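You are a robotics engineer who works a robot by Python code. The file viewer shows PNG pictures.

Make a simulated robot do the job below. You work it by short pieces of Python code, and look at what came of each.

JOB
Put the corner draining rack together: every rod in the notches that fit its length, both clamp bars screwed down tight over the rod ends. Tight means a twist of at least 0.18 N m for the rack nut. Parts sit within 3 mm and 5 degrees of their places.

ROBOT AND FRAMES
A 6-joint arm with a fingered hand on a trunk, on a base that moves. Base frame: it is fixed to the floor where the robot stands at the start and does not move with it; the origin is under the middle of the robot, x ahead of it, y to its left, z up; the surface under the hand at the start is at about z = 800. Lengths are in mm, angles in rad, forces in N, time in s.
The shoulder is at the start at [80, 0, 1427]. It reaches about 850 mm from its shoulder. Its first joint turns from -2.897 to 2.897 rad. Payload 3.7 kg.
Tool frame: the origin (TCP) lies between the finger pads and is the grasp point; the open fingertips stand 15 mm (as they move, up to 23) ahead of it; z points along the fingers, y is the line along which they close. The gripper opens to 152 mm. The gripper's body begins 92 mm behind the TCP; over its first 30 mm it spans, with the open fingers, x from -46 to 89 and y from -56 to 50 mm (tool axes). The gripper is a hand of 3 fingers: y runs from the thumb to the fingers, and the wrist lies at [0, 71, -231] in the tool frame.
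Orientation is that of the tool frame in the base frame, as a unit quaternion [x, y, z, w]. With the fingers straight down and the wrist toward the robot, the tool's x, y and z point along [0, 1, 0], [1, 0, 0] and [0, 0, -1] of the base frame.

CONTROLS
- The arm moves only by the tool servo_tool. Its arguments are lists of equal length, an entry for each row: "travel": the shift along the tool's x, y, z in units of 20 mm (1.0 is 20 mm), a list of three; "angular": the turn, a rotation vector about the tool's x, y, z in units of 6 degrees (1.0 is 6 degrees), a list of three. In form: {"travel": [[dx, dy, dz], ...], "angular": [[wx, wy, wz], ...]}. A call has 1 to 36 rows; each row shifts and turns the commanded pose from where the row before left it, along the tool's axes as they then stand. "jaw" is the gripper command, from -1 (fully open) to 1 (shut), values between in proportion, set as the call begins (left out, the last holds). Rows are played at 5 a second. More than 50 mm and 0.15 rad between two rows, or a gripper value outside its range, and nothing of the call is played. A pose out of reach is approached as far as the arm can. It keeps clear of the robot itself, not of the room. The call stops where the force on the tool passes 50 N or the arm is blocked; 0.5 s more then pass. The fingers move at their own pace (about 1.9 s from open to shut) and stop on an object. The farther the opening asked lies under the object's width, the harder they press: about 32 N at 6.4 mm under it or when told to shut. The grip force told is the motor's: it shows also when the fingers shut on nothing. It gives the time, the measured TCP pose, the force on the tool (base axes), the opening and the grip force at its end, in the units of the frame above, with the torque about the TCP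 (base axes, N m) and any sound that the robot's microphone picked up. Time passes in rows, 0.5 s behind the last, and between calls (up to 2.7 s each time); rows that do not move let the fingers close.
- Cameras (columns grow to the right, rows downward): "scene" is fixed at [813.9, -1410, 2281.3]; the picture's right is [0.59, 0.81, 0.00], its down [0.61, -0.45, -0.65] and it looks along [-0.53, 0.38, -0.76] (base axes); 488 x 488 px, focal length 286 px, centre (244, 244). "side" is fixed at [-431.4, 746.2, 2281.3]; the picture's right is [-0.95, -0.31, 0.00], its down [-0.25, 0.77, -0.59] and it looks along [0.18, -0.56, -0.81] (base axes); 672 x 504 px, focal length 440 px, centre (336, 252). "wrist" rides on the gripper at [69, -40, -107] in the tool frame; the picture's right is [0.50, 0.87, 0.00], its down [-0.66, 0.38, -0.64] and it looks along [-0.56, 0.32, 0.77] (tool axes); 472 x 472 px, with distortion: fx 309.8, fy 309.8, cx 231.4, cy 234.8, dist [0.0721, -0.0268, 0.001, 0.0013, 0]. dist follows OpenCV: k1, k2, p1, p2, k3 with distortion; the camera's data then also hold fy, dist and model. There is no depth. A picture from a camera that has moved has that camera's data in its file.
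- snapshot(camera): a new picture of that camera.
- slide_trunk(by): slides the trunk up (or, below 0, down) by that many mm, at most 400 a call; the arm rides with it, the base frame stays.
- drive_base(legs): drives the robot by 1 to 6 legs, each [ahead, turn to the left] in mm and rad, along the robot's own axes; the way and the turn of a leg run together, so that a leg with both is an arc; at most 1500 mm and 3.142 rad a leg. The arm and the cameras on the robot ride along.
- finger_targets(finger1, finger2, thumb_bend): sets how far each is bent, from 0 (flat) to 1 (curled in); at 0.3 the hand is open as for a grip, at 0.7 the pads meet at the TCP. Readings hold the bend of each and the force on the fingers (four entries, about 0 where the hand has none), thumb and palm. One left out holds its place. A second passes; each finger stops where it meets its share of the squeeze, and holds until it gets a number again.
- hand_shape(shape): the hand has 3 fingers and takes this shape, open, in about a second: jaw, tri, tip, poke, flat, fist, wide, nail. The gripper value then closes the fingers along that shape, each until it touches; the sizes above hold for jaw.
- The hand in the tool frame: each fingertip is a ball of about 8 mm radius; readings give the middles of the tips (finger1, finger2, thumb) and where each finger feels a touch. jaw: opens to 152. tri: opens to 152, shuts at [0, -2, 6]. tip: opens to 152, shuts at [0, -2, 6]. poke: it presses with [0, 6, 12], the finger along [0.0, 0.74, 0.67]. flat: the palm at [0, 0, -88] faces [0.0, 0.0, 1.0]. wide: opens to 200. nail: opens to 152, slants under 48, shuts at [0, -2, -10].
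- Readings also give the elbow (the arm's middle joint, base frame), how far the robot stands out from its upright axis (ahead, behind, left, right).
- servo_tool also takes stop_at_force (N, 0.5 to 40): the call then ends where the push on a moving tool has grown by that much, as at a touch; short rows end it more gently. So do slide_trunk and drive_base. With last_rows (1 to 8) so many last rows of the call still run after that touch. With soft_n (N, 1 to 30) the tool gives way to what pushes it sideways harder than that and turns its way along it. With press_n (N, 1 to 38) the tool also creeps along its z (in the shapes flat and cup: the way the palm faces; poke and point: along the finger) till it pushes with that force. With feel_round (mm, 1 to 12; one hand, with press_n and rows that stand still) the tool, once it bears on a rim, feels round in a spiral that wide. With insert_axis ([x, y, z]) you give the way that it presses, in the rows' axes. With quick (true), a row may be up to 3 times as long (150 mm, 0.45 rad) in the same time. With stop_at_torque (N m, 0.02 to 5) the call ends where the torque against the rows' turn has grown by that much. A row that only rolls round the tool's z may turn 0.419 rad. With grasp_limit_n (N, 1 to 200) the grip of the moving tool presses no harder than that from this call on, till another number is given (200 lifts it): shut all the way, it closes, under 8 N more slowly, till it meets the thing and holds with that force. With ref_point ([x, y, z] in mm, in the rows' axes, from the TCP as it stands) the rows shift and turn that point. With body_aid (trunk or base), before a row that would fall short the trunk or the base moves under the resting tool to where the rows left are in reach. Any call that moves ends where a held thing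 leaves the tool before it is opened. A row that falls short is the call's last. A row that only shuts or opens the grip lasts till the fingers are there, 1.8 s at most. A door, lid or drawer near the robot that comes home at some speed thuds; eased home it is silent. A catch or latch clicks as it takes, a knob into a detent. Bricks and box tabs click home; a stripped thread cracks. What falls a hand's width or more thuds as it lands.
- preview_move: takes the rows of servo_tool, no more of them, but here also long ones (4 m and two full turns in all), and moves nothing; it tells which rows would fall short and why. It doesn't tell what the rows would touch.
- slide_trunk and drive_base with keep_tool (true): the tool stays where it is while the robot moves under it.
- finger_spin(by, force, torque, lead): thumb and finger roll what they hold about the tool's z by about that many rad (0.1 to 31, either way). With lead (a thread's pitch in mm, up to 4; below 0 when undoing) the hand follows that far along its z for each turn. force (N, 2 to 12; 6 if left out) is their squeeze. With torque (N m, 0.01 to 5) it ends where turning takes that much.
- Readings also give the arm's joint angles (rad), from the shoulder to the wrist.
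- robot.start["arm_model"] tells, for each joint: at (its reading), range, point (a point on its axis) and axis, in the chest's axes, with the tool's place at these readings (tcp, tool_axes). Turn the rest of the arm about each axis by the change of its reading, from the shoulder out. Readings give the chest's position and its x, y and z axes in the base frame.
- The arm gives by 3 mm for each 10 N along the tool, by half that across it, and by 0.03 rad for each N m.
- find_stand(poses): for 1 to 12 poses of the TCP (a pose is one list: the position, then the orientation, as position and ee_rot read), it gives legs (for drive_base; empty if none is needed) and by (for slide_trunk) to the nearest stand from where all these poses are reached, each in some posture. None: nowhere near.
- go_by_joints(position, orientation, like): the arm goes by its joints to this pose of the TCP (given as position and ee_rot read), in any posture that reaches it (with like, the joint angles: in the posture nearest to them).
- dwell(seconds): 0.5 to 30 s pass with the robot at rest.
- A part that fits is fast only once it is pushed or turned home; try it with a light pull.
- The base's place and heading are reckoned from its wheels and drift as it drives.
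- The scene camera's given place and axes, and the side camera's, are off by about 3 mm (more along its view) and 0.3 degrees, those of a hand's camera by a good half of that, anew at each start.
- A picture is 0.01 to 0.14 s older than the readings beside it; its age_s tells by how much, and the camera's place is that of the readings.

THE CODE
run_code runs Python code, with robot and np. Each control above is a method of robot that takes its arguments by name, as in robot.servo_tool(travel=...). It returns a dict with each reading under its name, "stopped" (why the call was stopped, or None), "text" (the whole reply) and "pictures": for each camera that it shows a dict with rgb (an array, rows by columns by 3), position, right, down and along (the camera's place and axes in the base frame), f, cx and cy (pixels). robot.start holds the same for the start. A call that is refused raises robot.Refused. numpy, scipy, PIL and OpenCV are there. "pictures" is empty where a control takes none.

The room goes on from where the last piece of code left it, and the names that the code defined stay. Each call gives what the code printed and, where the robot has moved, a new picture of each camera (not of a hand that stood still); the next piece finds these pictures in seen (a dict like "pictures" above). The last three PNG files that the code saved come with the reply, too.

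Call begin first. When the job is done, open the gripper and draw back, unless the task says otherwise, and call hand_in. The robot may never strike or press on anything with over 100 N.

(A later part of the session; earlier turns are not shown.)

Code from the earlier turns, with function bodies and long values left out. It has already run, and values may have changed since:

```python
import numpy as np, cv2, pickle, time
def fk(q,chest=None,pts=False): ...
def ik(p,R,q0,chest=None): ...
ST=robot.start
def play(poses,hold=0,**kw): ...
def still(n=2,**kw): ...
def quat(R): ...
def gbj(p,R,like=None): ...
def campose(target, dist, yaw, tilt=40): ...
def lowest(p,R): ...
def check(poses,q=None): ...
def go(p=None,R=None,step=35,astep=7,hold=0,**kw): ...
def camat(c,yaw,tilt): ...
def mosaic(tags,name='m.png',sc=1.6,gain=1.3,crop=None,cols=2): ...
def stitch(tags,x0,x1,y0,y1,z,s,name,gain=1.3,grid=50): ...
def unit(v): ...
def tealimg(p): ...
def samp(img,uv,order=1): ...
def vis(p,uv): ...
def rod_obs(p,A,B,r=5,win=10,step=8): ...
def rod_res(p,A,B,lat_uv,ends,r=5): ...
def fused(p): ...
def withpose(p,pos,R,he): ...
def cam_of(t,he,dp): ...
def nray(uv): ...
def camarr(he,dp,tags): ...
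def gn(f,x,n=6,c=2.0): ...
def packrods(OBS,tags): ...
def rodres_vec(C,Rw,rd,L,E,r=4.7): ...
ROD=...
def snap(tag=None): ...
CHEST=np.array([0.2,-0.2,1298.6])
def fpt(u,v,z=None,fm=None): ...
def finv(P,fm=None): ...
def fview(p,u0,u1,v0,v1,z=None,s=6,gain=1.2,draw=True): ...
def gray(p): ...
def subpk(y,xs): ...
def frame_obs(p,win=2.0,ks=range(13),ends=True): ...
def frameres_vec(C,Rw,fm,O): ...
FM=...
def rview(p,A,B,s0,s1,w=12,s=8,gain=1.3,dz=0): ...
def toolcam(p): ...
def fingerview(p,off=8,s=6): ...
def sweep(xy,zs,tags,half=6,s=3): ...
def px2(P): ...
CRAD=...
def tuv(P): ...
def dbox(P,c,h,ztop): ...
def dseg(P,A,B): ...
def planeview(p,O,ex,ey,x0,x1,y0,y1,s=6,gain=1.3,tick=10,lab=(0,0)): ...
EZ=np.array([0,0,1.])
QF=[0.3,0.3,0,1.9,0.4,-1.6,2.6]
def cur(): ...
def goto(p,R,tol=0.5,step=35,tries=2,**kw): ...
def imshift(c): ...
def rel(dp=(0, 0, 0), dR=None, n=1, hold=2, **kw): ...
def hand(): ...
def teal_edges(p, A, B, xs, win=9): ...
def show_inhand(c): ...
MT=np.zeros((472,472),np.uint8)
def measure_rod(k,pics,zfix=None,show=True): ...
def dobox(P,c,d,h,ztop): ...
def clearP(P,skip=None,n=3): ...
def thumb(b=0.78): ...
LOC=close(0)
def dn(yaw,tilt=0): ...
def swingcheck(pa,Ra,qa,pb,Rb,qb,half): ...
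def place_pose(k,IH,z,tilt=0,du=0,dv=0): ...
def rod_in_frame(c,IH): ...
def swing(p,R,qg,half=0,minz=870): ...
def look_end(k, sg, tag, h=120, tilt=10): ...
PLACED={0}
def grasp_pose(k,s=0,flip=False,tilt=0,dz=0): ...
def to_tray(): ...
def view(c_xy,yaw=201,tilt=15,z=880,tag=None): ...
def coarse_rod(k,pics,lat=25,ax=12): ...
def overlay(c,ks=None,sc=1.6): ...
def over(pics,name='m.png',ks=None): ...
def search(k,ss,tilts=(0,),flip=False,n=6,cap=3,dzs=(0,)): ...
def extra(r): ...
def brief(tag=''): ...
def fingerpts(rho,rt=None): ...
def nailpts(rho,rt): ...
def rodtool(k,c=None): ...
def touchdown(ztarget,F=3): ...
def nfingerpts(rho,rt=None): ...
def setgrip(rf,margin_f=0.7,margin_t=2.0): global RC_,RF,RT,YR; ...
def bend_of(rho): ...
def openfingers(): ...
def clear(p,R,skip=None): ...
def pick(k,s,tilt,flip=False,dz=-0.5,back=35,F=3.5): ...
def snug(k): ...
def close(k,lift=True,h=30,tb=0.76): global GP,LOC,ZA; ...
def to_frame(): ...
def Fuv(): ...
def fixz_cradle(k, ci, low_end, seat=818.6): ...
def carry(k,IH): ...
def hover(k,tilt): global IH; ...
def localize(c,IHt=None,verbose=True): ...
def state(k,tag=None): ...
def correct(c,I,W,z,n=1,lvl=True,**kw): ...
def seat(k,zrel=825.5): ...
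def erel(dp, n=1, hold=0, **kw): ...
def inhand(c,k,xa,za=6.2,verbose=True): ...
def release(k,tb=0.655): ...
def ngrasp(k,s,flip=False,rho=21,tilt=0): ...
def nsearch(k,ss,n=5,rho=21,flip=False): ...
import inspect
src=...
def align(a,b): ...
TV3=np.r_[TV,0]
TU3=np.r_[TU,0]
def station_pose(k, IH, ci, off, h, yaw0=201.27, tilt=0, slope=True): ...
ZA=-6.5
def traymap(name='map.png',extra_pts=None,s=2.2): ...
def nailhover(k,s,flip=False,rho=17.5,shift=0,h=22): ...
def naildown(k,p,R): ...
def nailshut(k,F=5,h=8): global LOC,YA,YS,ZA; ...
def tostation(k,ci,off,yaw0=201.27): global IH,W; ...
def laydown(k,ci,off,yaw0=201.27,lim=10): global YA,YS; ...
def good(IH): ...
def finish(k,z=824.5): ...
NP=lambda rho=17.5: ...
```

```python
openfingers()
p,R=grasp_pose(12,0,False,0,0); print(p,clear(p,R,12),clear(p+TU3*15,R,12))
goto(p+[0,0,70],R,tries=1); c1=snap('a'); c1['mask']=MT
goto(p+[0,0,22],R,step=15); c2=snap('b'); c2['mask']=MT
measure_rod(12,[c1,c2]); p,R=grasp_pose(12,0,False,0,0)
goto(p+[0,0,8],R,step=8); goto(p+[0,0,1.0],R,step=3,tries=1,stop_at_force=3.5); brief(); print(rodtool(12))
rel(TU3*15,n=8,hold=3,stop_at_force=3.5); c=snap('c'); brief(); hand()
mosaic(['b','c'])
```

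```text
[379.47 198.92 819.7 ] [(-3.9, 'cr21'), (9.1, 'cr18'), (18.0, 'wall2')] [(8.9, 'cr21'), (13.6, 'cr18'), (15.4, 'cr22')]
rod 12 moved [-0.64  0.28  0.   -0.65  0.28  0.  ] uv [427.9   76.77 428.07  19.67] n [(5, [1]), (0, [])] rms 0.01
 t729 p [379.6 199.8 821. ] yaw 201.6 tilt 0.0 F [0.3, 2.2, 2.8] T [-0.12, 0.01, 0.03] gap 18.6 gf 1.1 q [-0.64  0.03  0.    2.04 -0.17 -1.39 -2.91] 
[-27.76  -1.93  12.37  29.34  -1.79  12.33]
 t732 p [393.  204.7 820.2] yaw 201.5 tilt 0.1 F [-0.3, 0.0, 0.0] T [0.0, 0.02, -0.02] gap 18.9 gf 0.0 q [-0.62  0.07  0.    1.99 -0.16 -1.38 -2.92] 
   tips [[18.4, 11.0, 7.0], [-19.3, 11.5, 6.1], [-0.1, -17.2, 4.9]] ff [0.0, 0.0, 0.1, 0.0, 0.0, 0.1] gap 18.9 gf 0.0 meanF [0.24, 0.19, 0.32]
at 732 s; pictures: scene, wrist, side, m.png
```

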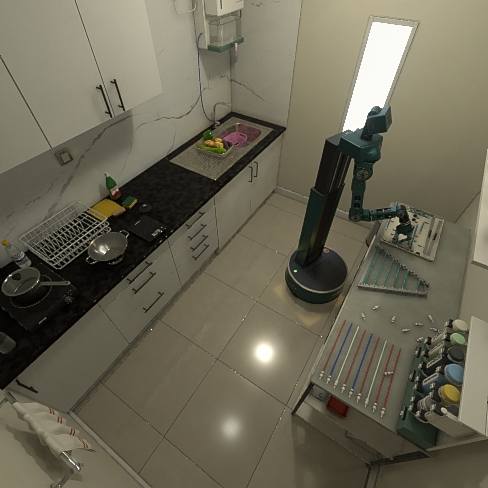

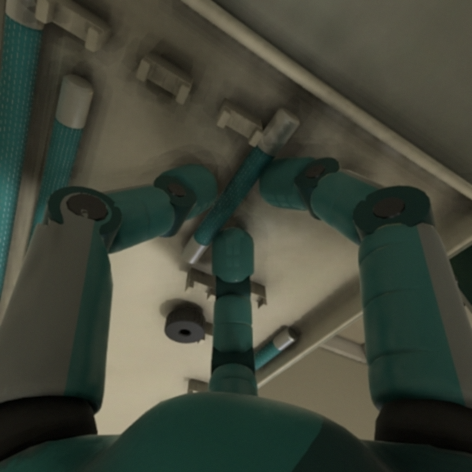

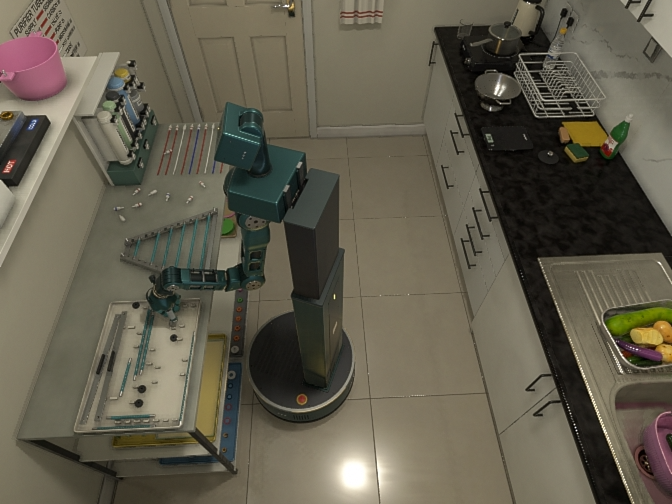

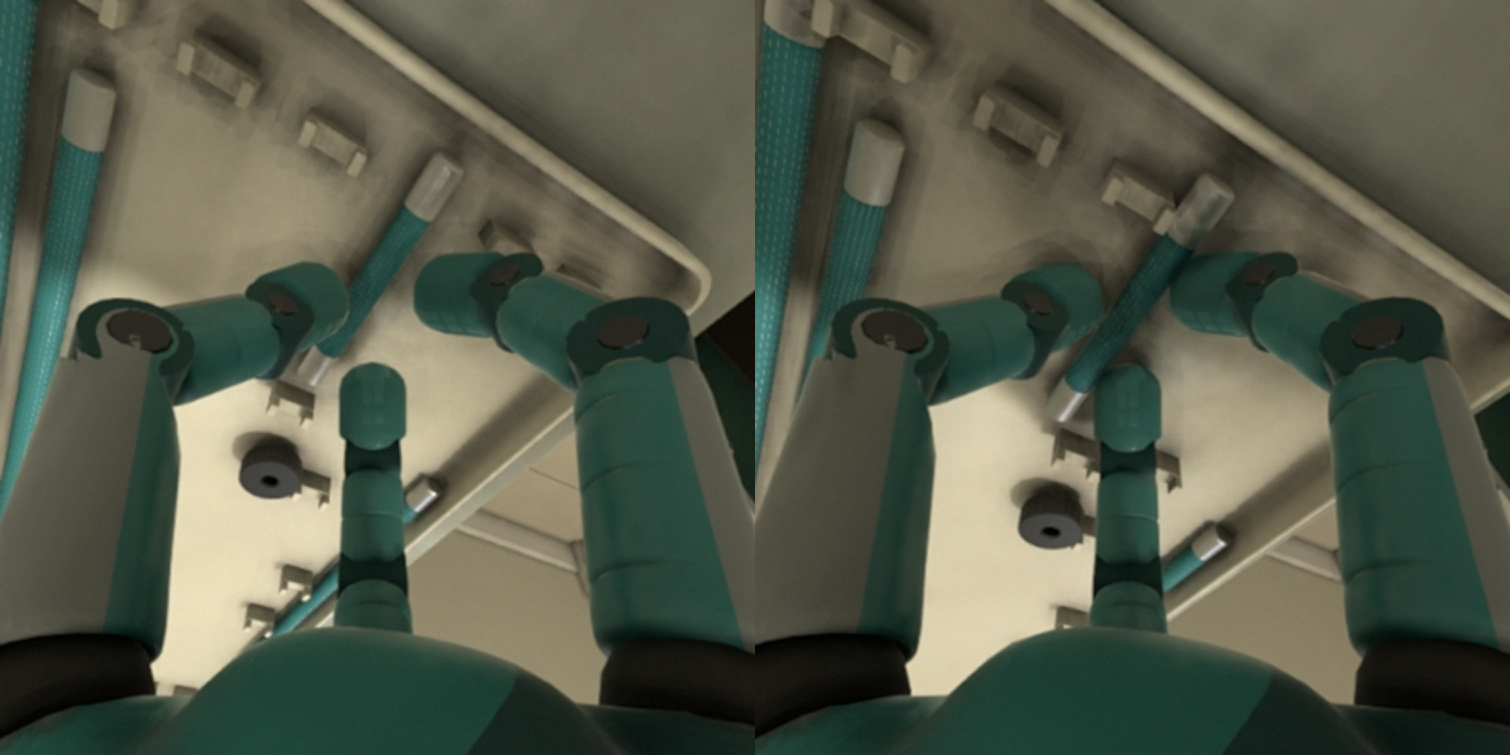

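```python
ROD[12]=ROD[12]+TU3*15
rel(-TU3*1.0,hold=0); erel((0,0,20),n=4); erel((0,0,30),n=2)
p,R=nailhover(12,0)
```

```text
tips [[14.8, 8.5, -9.9], [-15.1, 9.8, -10.8], [-0.3, -17.0, -11.1]] ff [0.0, 0.0, 0.0, 0.0, 0.0, 0.0] gap 18.4 gf 0.1 meanF [0.16, 0.0, 0.18]
rod 12 moved [ 0.79 -0.48 -0.   -0.02 -0.79 -0.  ] uv [443.46  76.04 442.77  18.94] n [(5, [1]), (0, [])] rms 0.01
[(2.9, 'cr21'), (6.2, 'cr18'), (11.0, 'cr19')]
at 742 s; pictures: scene, wrist, side, m.png
```

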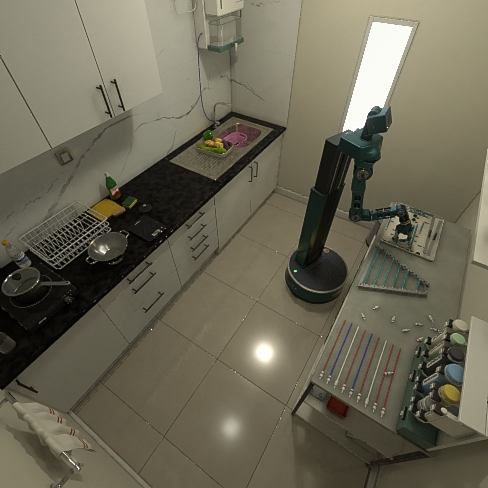

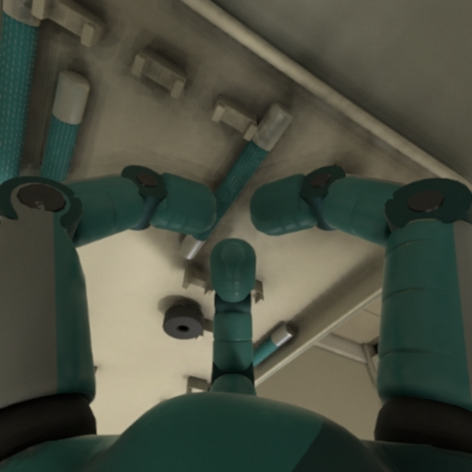

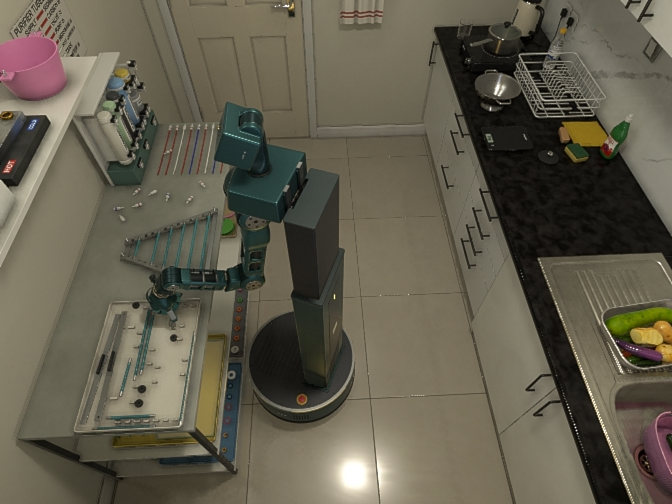

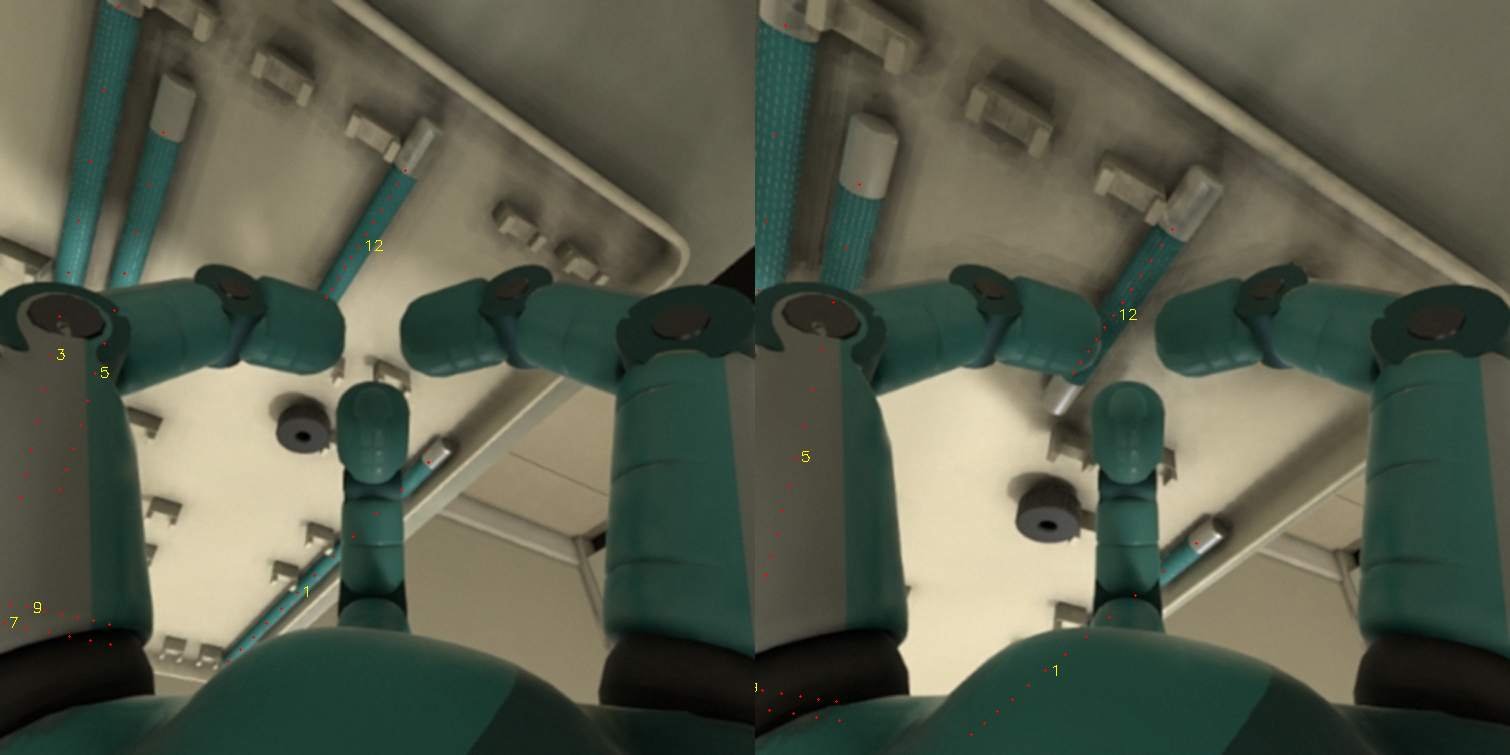

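```python
src=src.replace("o,n=teal_edges(tc,A,B,[x-A[0] for x in xs])","xs=xs if k<12 else XS12\n        o,n=teal_edges(tc,A,B,[x-A[0] for x in xs])")
exec(src); XS12=[17,19,21,23,25]
naildown(12,p,R)
IH=nailshut(12); mosaic(['a','b'])
```

```text
[-28.73  -5.38   1.38  28.37  -5.22   1.26]
 t745 p [391.6 204.  802.5] yaw 200.4 tilt 0.3 F [0.5, -0.3, -0.1] T [-0.02, 0.01, -0.02] gap 18.4 gf 0.1 q [-0.63  0.04  0.    1.95 -0.18 -1.31 -2.88] 
  >> touch: [[15.3, 9.0, -1.9], [-14.9, 9.0, -2.1], [-0.7, -17.7, -2.1]]
  >> touch: [[15.3, 9.0, -1.9], [-14.9, 9.0, -2.1], [-0.7, -17.7, -2.1]]
   tips [[14.8, 8.5, -9.9], [-15.1, 9.8, -10.8], [-0.3, -17.0, -11.1]] ff [1.0, 0.8, 0.0, 0.0, 0.6, 0.0] gap 19.8 gf 0.1 meanF [0.15, -0.13, 2.04]
pose z 801.9101246078121 rod [-27.58  -3.36  -7.4   29.52  -3.59  -7.34]
  >> touch: [[4.5, 2.5, -5.8], [-2.9, 1.2, -5.2], [0.3, -11.8, -7.9]]
  >> touch: [[4.5, 2.5, -5.8], [-2.9, 1.2, -5.2], [0.3, -11.8, -7.9]]
   tips [[8.0, 3.7, -10.6], [-7.2, 4.2, -10.6], [0.3, -17.3, -10.7]] ff [6.4, 6.1, 0.0, 0.0, 5.8, 0.0] gap 8.9 gf 4.9 meanF [-0.63, -0.44, 3.35]
pose z 802.5070473188734 [-27.94  -3.66  -6.8   29.16  -3.91  -6.75]
inhand [-27.64  -8.13  -6.28] [29.43 -6.21 -6.24] n 2 [0, 1] res [0.05 0.07 0.08 0.6  0.35 0.39 0.02 0.67]
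  >> touch: [[4.5, 2.2, -6.3], [-3.6, 1.0, -5.7], [0.1, -11.7, -8.0]]
   tips [[8.0, 3.7, -10.6], [-7.2, 4.2, -10.6], [0.3, -17.3, -10.7]] ff [5.7, 6.7, 0.0, 0.0, 5.3, 0.0] gap 8.8 gf 4.6 meanF [-0.01, -0.33, -0.01]
inhand [-27.5   -7.51  -6.67] [29.6  -6.73 -5.75] n 3 [0, 1] res [0.03 0.13 0.14 0.88 0.39 0.48 0.54 0.27]
at 749 s; pictures: scene, wrist, side, m.png
```

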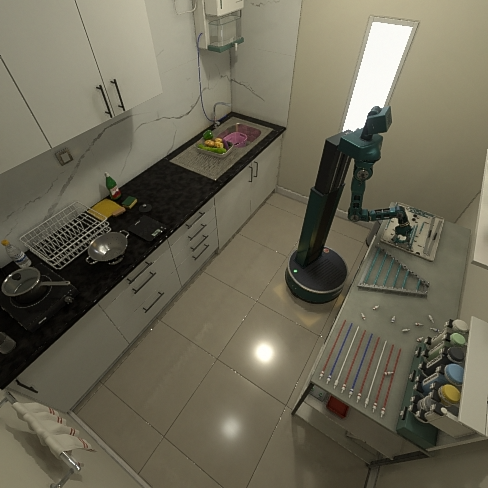

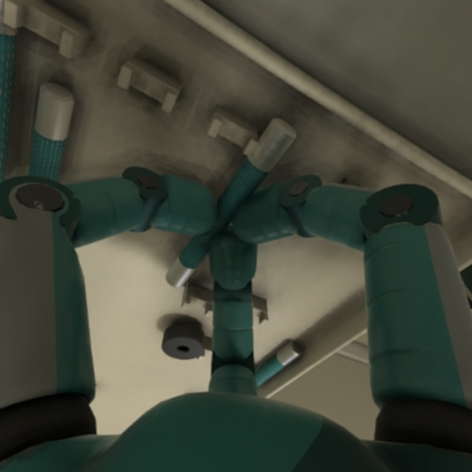

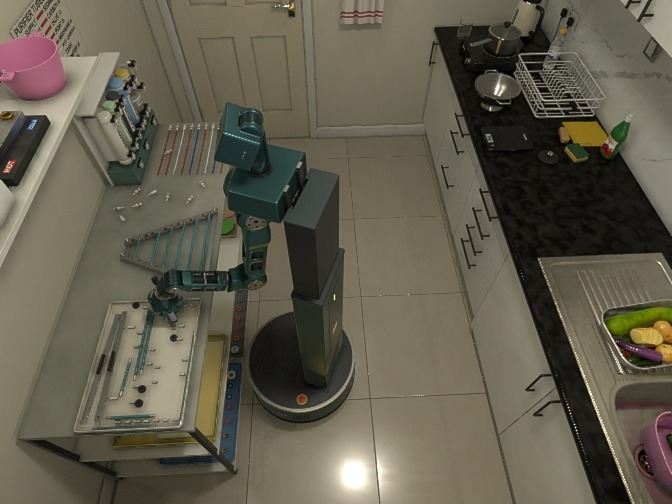

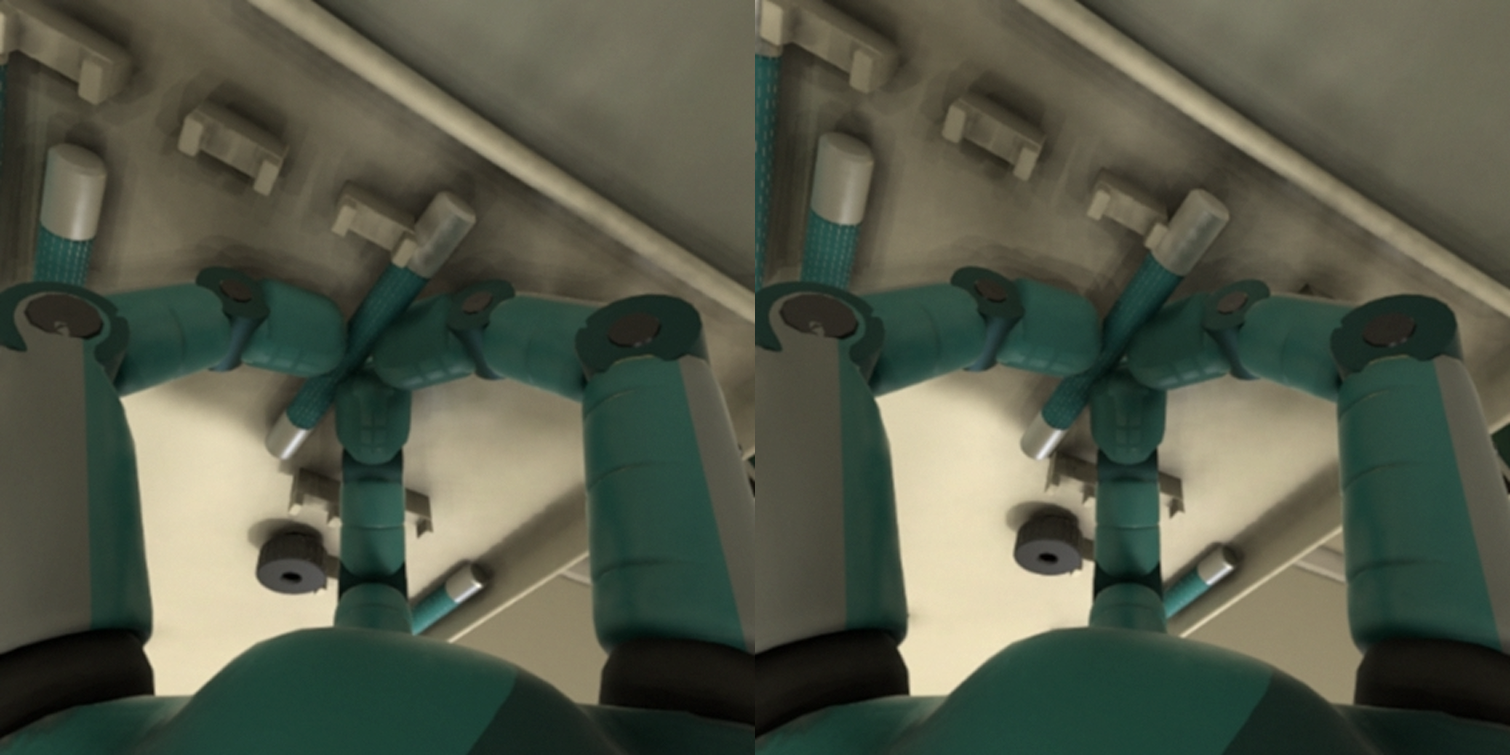

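```python
rel((0,0,24),n=3,hold=2); hand(); c=snap('a'); IH=inhand(c,12,LOC[0,0],ZA)
m=np.r_[(CRAD[9]+CRAD[10])/2,818.6]; ROD[12]=np.array([m+TV3*28.5,m-TV3*28.5])
for rf in (22,19,17):
    setgrip(rf,0.5,1.0); search(12,[0],tilts=(0,),n=1)
setgrip(22,0.5,1.0)
for off in (-34,-36):
    m=np.r_[CRAD[10],815]+TV3*off; ROD[12]=np.array([m+TV3*28.3,m-TV3*28.3]); fixz_cradle(12,10,1); search(12,[0,2],n=2); p,R=grasp_pose(12,0); print((ROD[12]-p)@R)
```

```text
>> touch: [[3.6, 2.3, -5.7], [-2.9, 0.9, -5.3], [0.9, -12.2, -8.2]]
   tips [[8.0, 3.7, -10.6], [-7.2, 4.2, -10.6], [0.3, -17.3, -10.7]] ff [5.6, 6.6, 0.1, 0.0, 5.5, 0.0] gap 8.8 gf 5.3 meanF [-0.11, -0.27, -0.17]
inhand [-27.49  -7.37  -6.64] [29.62 -6.85 -5.75] n 3 [0, 1] res [0.03 0.13 0.14 0.91 0.41 0.51 0.52 0.18]
12 (-1.3, 0, 0, 0, [(-1.3, 'cr10'), (-1.0, 'cr9'), (19.9, 'rod5')])
12 (0.0, 0, 0, 0, [(-0.0, 'cr10'), (0.2, 'cr9'), (19.9, 'rod5')])
12 (0.8, 0, 0, 0, [(0.8, 'cr10'), (1.1, 'cr9'), (19.9, 'rod5')])
z [818.26 811.12]
12 (3.7, 0, 0, 0, [(3.7, 'cr10'), (10.2, 'cr13'), (18.5, 'rod5')])
12 (5.2, 2, 0, 0, [(5.2, 'cr10'), (12.2, 'cr13'), (17.8, 'nut2')])
[[-28.52  -2.7    7.85]
 [ 28.52  -2.7    7.85]]
z [818.02 811.07]
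12 (5.2, 0, 0, 0, [(5.2, 'cr10'), (12.2, 'cr13'), (17.8, 'nut2')])
12 (6.7, 2, 0, 0, [(6.7, 'cr10'), (14.2, 'cr13'), (16.2, 'nut2')])
[[-28.51  -2.7    7.93]
 [ 28.51  -2.7    7.93]]
at 750 s; pictures: scene, wrist, side
```

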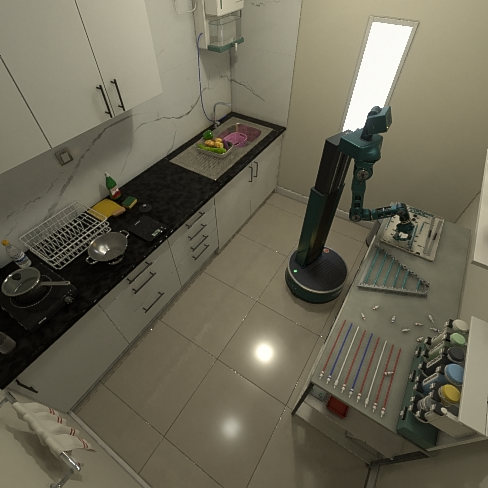

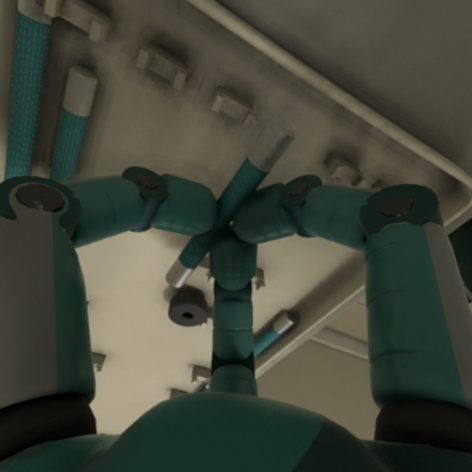

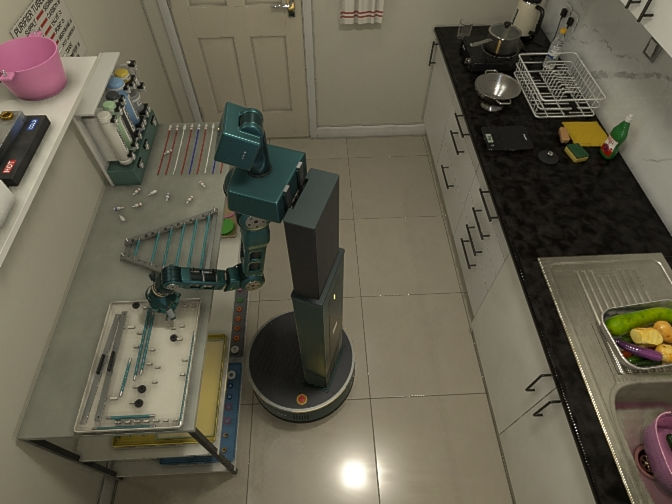

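```python
tostation(12,10,-33); laydown(12,10,-33,lim=8)
```

```text
[(6.2, 'cr10'), (7.9, 'cr13'), (12.6, 'rod5')]
   tips [[8.0, 3.7, -10.6], [-7.2, 4.2, -10.6], [0.3, -17.3, -10.7]] ff [5.7, 6.8, 0.1, 0.1, 5.3, 0.1] gap 8.8 gf 4.8 meanF [0.02, 0.22, -0.4]
inhand [-27.45  -7.42  -6.63] [29.65 -6.96 -5.66] n 3 [0, 1] res [0.04 0.14 0.15 0.97 0.49 0.39 0.57 0.16]
inhand [-27.48  -7.46  -6.66] [29.63 -6.91 -5.68] n 3 [0, 1] res [0.03 0.14 0.15 0.93 0.44 0.41 0.57 0.19]
[458.54 246.84 458.09 190.21] [825.54 818.12] [458.77 251.72]
inhand [-27.53  -7.78  -7.02] [29.56 -7.09 -5.41] n 2 [0, 1] res [-0.03  0.16  0.17  0.82  0.36  0.03  0.94  0.24]
 t757 p [340.3 369.  809.1] yaw 202.0 tilt 6.0 F [-0.6, -0.3, 1.3] T [0.0, -0.05, 0.01] gap 8.9 gf 5.0 q [-1.    0.26  0.    1.67 -0.32 -1.3  -2.5 ] 
[459.18 247.17 459.24 190.56] [818.89 811.3 ]
   tips [[18.0, 10.3, -10.1], [-17.8, 10.2, -9.4], [0.1, -21.5, -10.3]] ff [0.0, 0.1, 0.0, 0.0, 0.0, 0.0] gap 25.1 gf 0.0 meanF [-0.25, -0.02, 0.11]
z [818.4  811.15]
rod 12 moved [-0.97  0.99  0.04 -0.79  0.73 -0.01] uv [458.64 248.45 458.77 191.53] n [(6, [0, 1]), (0, [])] rms 0.09
z [818.56 811.18]
12 (4.4, 3, 0, 0, [(4.4, 'cr10'), (10.9, 'cr13'), (18.6, 'rod5')])
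12 (6.7, 6, 0, 0, [(6.7, 'cr10'), (13.9, 'cr13'), (16.3, 'nut2')])
at 765 s; pictures: scene, wrist, side, m.png
```

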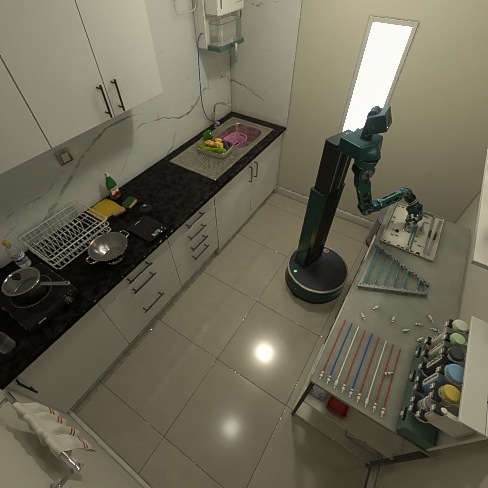

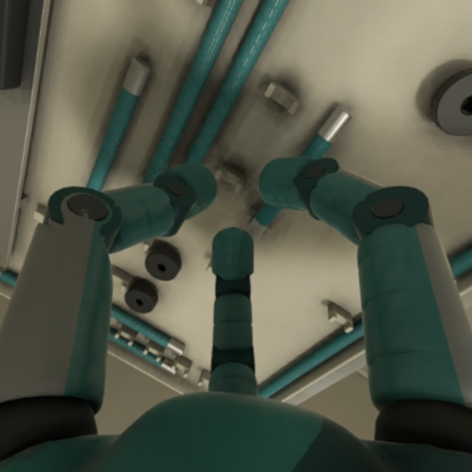

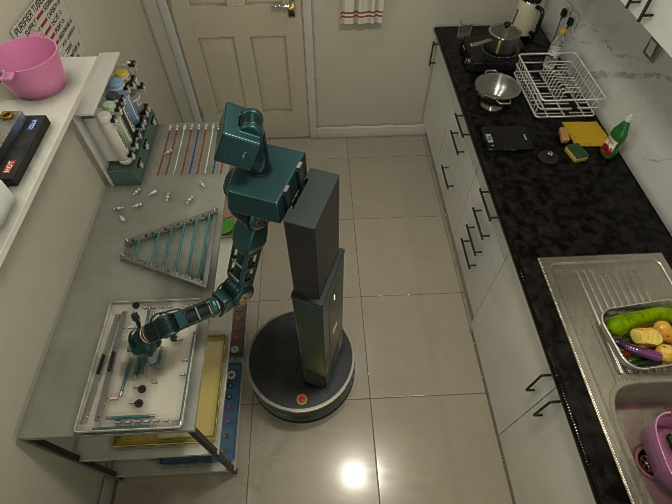

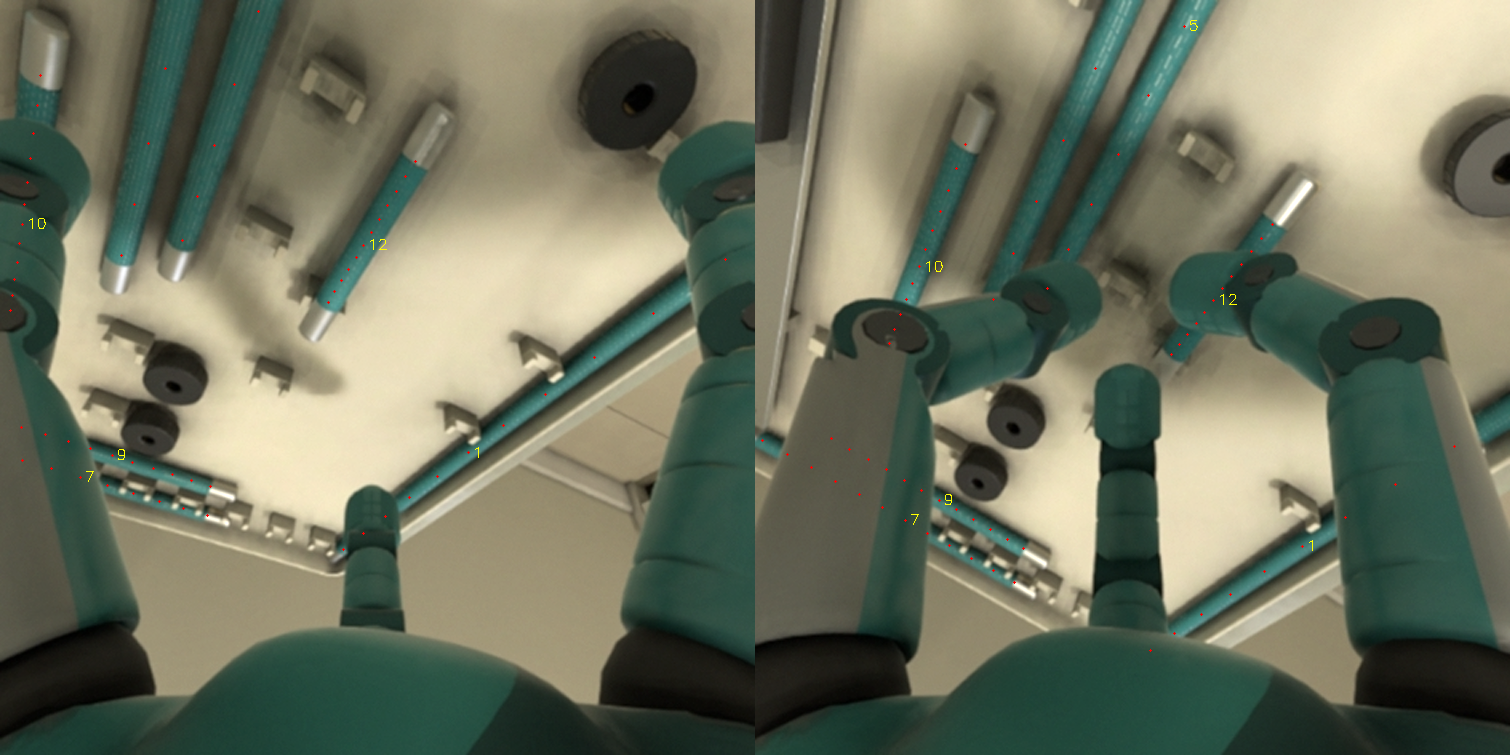

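```python
XS12=[-12,-10,6,8,10,12,25]
if pick(12,1,0,dz=0):
    snug(12); IH=close(12,tb=0.728,h=24); print(good(IH))
mosaic(['p1','p2'])
```

```text
[(2.9, 'cr10'), (8.9, 'cr13'), (18.6, 'rod5')]
down t770 p [345.5 368.1 821.4] yaw 201.6 tilt 7.4 F [0.1, 0.5, 1.6] T [-0.01, 0.0, 0.02] gap 18.3 gf 0.6 q [-0.98  0.27  0.    1.71 -0.3  -1.34 -2.52] 
err [-0.83 -0.03 -0.39] rod in tool [-29.46  -3.53   7.49  27.94  -3.47   7.39]
  >> touch: [[19.1, 4.5, 15.7], -, -]
snug 2.9995011830756013
  >> touch: [[20.5, 6.4, 16.0], [-19.6, 3.7, 7.6], -]
  >> touch: [[19.9, 5.9, 8.4], [-20.3, 4.6, 7.1], [-0.4, -5.0, 5.5]]
   tips [[20.1, 11.3, 5.5], [-19.7, 11.5, 5.9], [-0.5, -11.1, 7.7]] ff [4.4, 3.5, 0.1, 0.0, 6.8, 0.0] gap 14.9 gf 7.4 meanF [0.07, -0.21, 0.84]
expected in hand [-29.19  -0.69   7.71  28.21  -0.58   7.61]
inhand [-29.12  -1.1    7.17] [27.97 -0.09  8.12] n 3 [0, 1] res [-0.07  0.07  0.07  0.14 -0.01 -0.69  0.55  0.35]
  >> touch: [[21.7, 8.2, 6.3], [-19.2, 5.3, 7.6], [0.4, -4.7, 6.1]]
   tips [[20.8, 12.3, 5.8], [-19.9, 11.1, 7.3], [0.5, -8.8, 6.1]] ff [3.2, 4.7, 0.0, 0.1, 8.1, 0.0] gap 15.6 gf 7.6 meanF [-0.28, 0.01, -0.2]
inhand [-29.19  -0.34   6.74] [27.82  2.75  8.04] n 4 [0, 1] res [-0.14  0.09  0.09  0.   -0.36  0.22  0.76  1.08]
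True
at 775 s; pictures: scene, wrist, side, m.png
```

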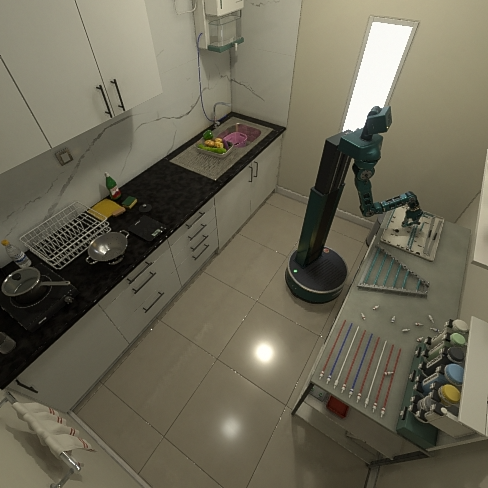

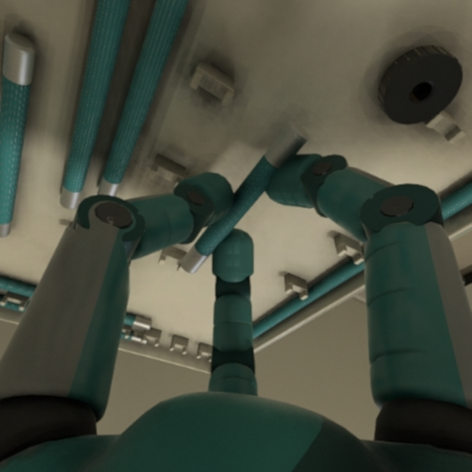

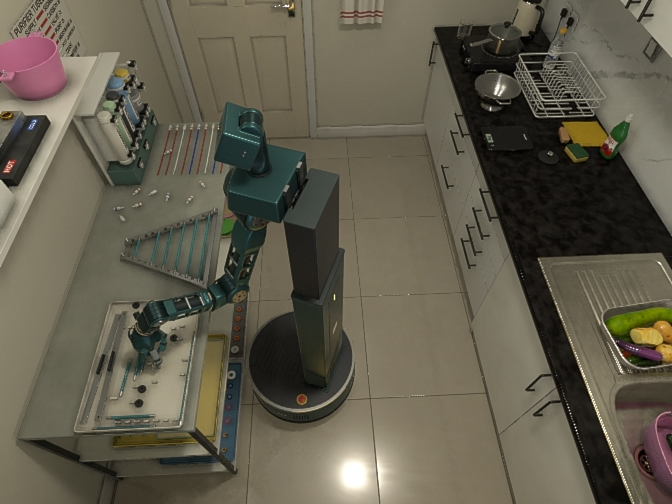

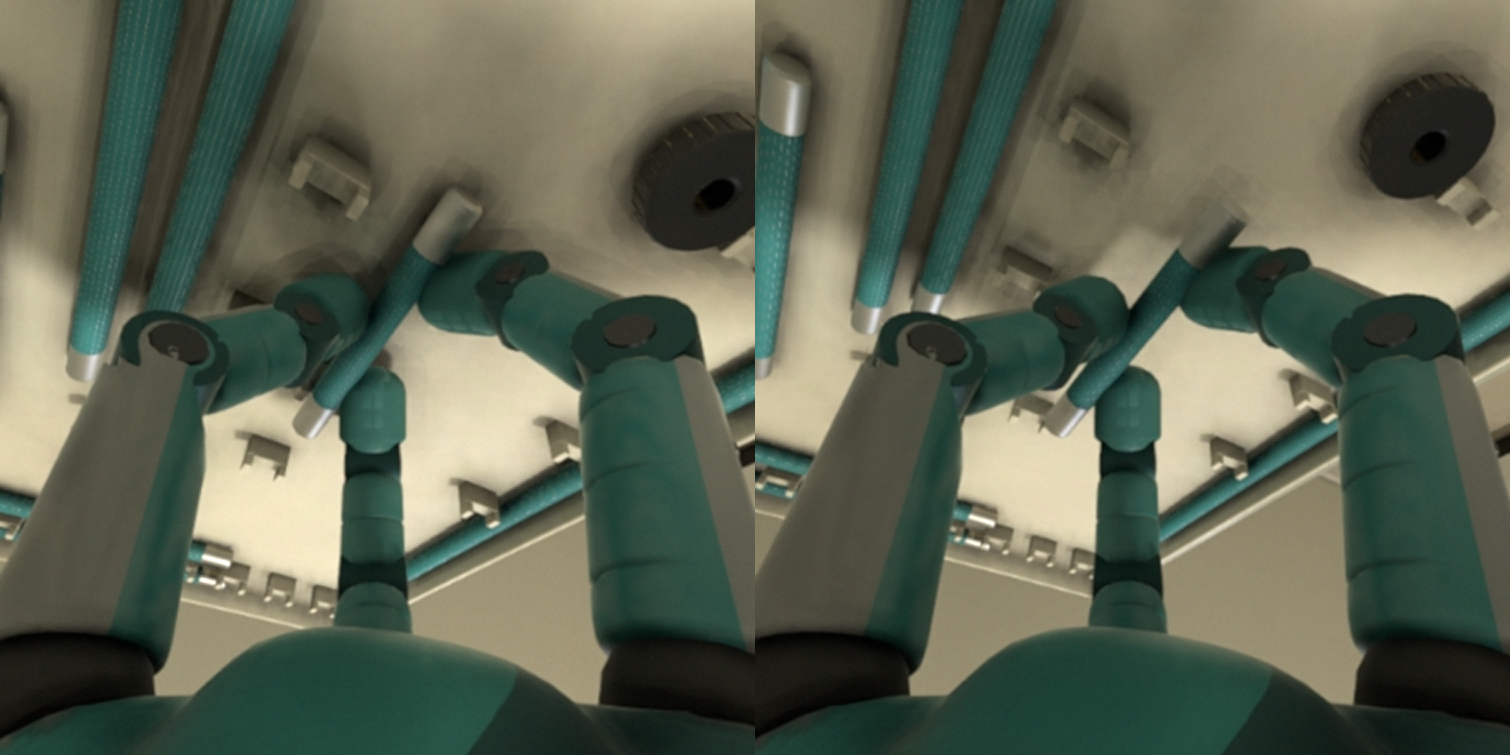

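```python
still(8); hand(); IH=inhand(snap('p2'),12,LOC[0,0],ZA)
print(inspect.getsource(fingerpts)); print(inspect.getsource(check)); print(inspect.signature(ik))
def slotclear(k,IH,z,tilt,rt=(11,19),rf=22):
    p,R=place_pose(k,IH,z,tilt); P=np.vstack([fingerpts(rf,t) for t in rt]); n=len(P)
    Q=P@R.T+p; out=[]
    for j in (k-1,k+1):
        if j in PLACED:
            h=177-11*j; out.append((j,round(float(dseg(Q,fpt(j*FM[4],h,822.7),fpt(j*FM[4],-h,822.7)).min()-12.5),1)))
    return out
for tilt in (-10,-5,0,5,12):
    p,R=place_pose(12,IH,826,tilt); r=ik(p,R,QF); print(tilt,[slotclear(12,IH,z,tilt) for z in (824,826,828)],r)
```

```text
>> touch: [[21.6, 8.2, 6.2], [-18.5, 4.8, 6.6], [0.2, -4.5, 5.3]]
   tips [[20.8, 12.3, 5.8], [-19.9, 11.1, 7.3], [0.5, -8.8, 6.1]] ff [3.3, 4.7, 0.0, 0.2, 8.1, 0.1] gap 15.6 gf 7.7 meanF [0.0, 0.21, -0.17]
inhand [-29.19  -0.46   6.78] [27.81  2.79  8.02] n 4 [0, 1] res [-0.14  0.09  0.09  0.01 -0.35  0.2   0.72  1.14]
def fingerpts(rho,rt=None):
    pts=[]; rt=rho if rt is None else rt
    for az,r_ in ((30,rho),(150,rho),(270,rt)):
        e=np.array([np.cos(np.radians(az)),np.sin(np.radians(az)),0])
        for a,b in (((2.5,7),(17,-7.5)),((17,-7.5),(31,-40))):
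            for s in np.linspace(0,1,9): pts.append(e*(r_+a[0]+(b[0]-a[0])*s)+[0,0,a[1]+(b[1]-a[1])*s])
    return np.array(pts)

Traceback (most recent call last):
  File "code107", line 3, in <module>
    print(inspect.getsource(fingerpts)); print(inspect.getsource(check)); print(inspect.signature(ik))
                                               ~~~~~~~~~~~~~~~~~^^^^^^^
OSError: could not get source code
at 776 s; pictures: scene, wrist, side
```

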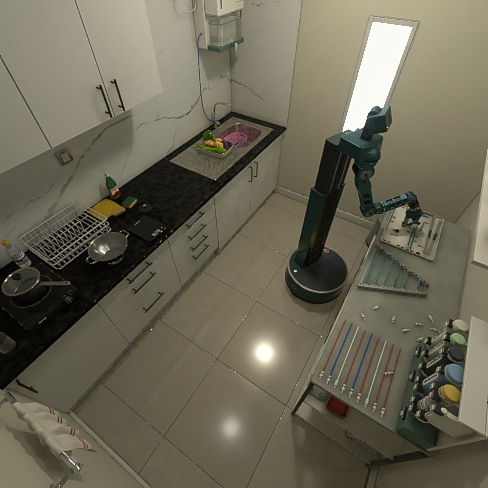

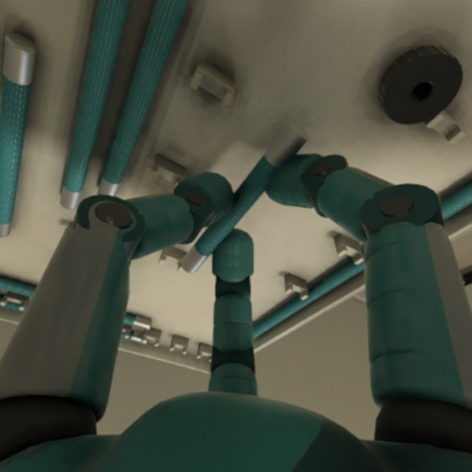

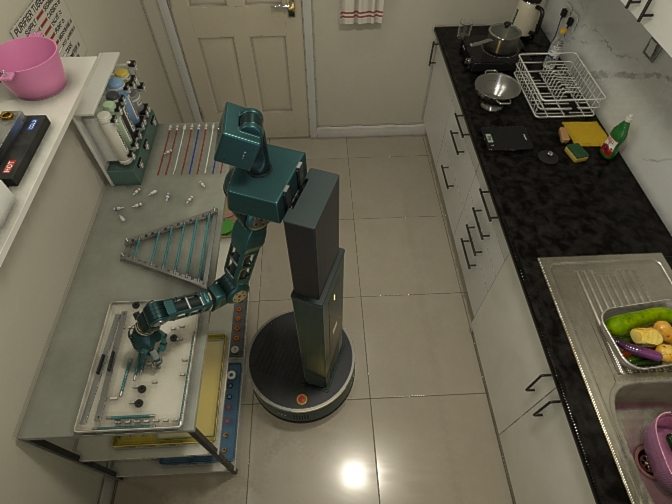

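```python
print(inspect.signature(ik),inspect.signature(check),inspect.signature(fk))
def slotclear(k,IH,z,tilt,rt=(11,19),rf=22):
    p,R=place_pose(k,IH,z,tilt); P=np.vstack([fingerpts(rf,t) for t in rt])
    Q=P@R.T+p; out=[]
    for j in (k-1,k+1):
        if j in PLACED:
            h=177-11*j; out.append((j,round(float(dseg(Q,fpt(j*FM[4],h,822.7),fpt(j*FM[4],-h,822.7)).min()-12.5),1)))
    return out
for tilt in (-10,-5,0,5,12):
    p,R=place_pose(12,IH,826,tilt); r=ik(p,R,QF); print(tilt,[slotclear(12,IH,z,tilt) for z in (824,826,828)],r)
print(ST['trunk travel'] if 'trunk travel' in ST else None, CHEST)
```

```text
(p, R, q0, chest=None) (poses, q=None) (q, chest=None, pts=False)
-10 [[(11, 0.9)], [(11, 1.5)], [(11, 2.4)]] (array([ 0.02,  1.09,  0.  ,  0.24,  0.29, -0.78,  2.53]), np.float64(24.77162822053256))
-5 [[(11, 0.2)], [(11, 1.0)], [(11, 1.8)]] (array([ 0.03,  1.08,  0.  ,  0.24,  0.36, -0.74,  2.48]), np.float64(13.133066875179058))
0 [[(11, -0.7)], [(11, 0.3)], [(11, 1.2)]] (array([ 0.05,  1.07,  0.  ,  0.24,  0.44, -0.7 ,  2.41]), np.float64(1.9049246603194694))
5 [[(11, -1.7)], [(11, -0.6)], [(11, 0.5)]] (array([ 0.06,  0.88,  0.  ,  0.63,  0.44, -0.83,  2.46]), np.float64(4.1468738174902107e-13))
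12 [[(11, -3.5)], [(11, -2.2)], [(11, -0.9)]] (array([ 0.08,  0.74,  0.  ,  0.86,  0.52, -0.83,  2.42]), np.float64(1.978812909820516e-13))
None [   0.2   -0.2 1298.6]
at 776 s; pictures: none, as the robot has not moved
```

```python
carry(12,IH)
p,R=place_pose(12,IH,900,14); goto(p,R,tries=1)
p,R=place_pose(12,IH,860,6); goto(p,R,tries=1); IH=inhand(snap('p0'),12,LOC[0,0],ZA)
p,R=place_pose(12,IH,836,5); goto(p,R,step=10); c,I,W=state(12,'p1'); brief(); hand()
mosaic(['p1'],sc=2.4,cols=1)
```

```text
>> touch: [[21.5, 7.8, 5.9], [-19.4, 5.6, 7.1], [-0.4, -4.0, 5.8]]
  >> touch: [[21.8, 8.3, 5.8], [-18.3, 5.7, 6.8], [-0.1, -4.6, 6.1]]
   tips [[22.3, 12.9, 6.9], [-19.9, 11.1, 7.3], [0.5, -8.8, 6.1]] ff [3.2, 4.5, 0.0, 0.1, 7.7, 0.0] gap 15.7 gf 7.6 meanF [0.0, 0.21, -0.17]
inhand [-28.93  -0.44   7.19] [28.07  2.94  8.23] n 4 [0, 1] res [-0.07  0.14  0.14  0.52  0.08  0.24  0.61  1.18]
  loc n 4 1 dp [ 0.69  0.23 -0.31  0.01 -0.    0.01] rms 0.40
  rod ends u [0.59 0.64] v mid 0.22 z [835.89 835.87] inhand [-0.52  7.18  3.01  8.27]
 t794 p [708.7  -1.  843.4] yaw 204.9 tilt 4.7 F [0.5, 0.1, -0.1] T [0.01, -0.01, 0.0] gap 15.7 gf 7.5 q [ 0.06  0.88  0.    0.66  0.43 -0.87  2.48] 
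   tips [[22.3, 12.9, 6.9], [-19.9, 11.1, 7.3], [0.5, -8.8, 6.1]] ff [3.1, 4.5, 0.0, 0.0, 7.7, 0.0] gap 15.7 gf 7.5 meanF [-0.08, -0.09, -0.3]
at 794 s; pictures: scene, wrist, side, m.png
```

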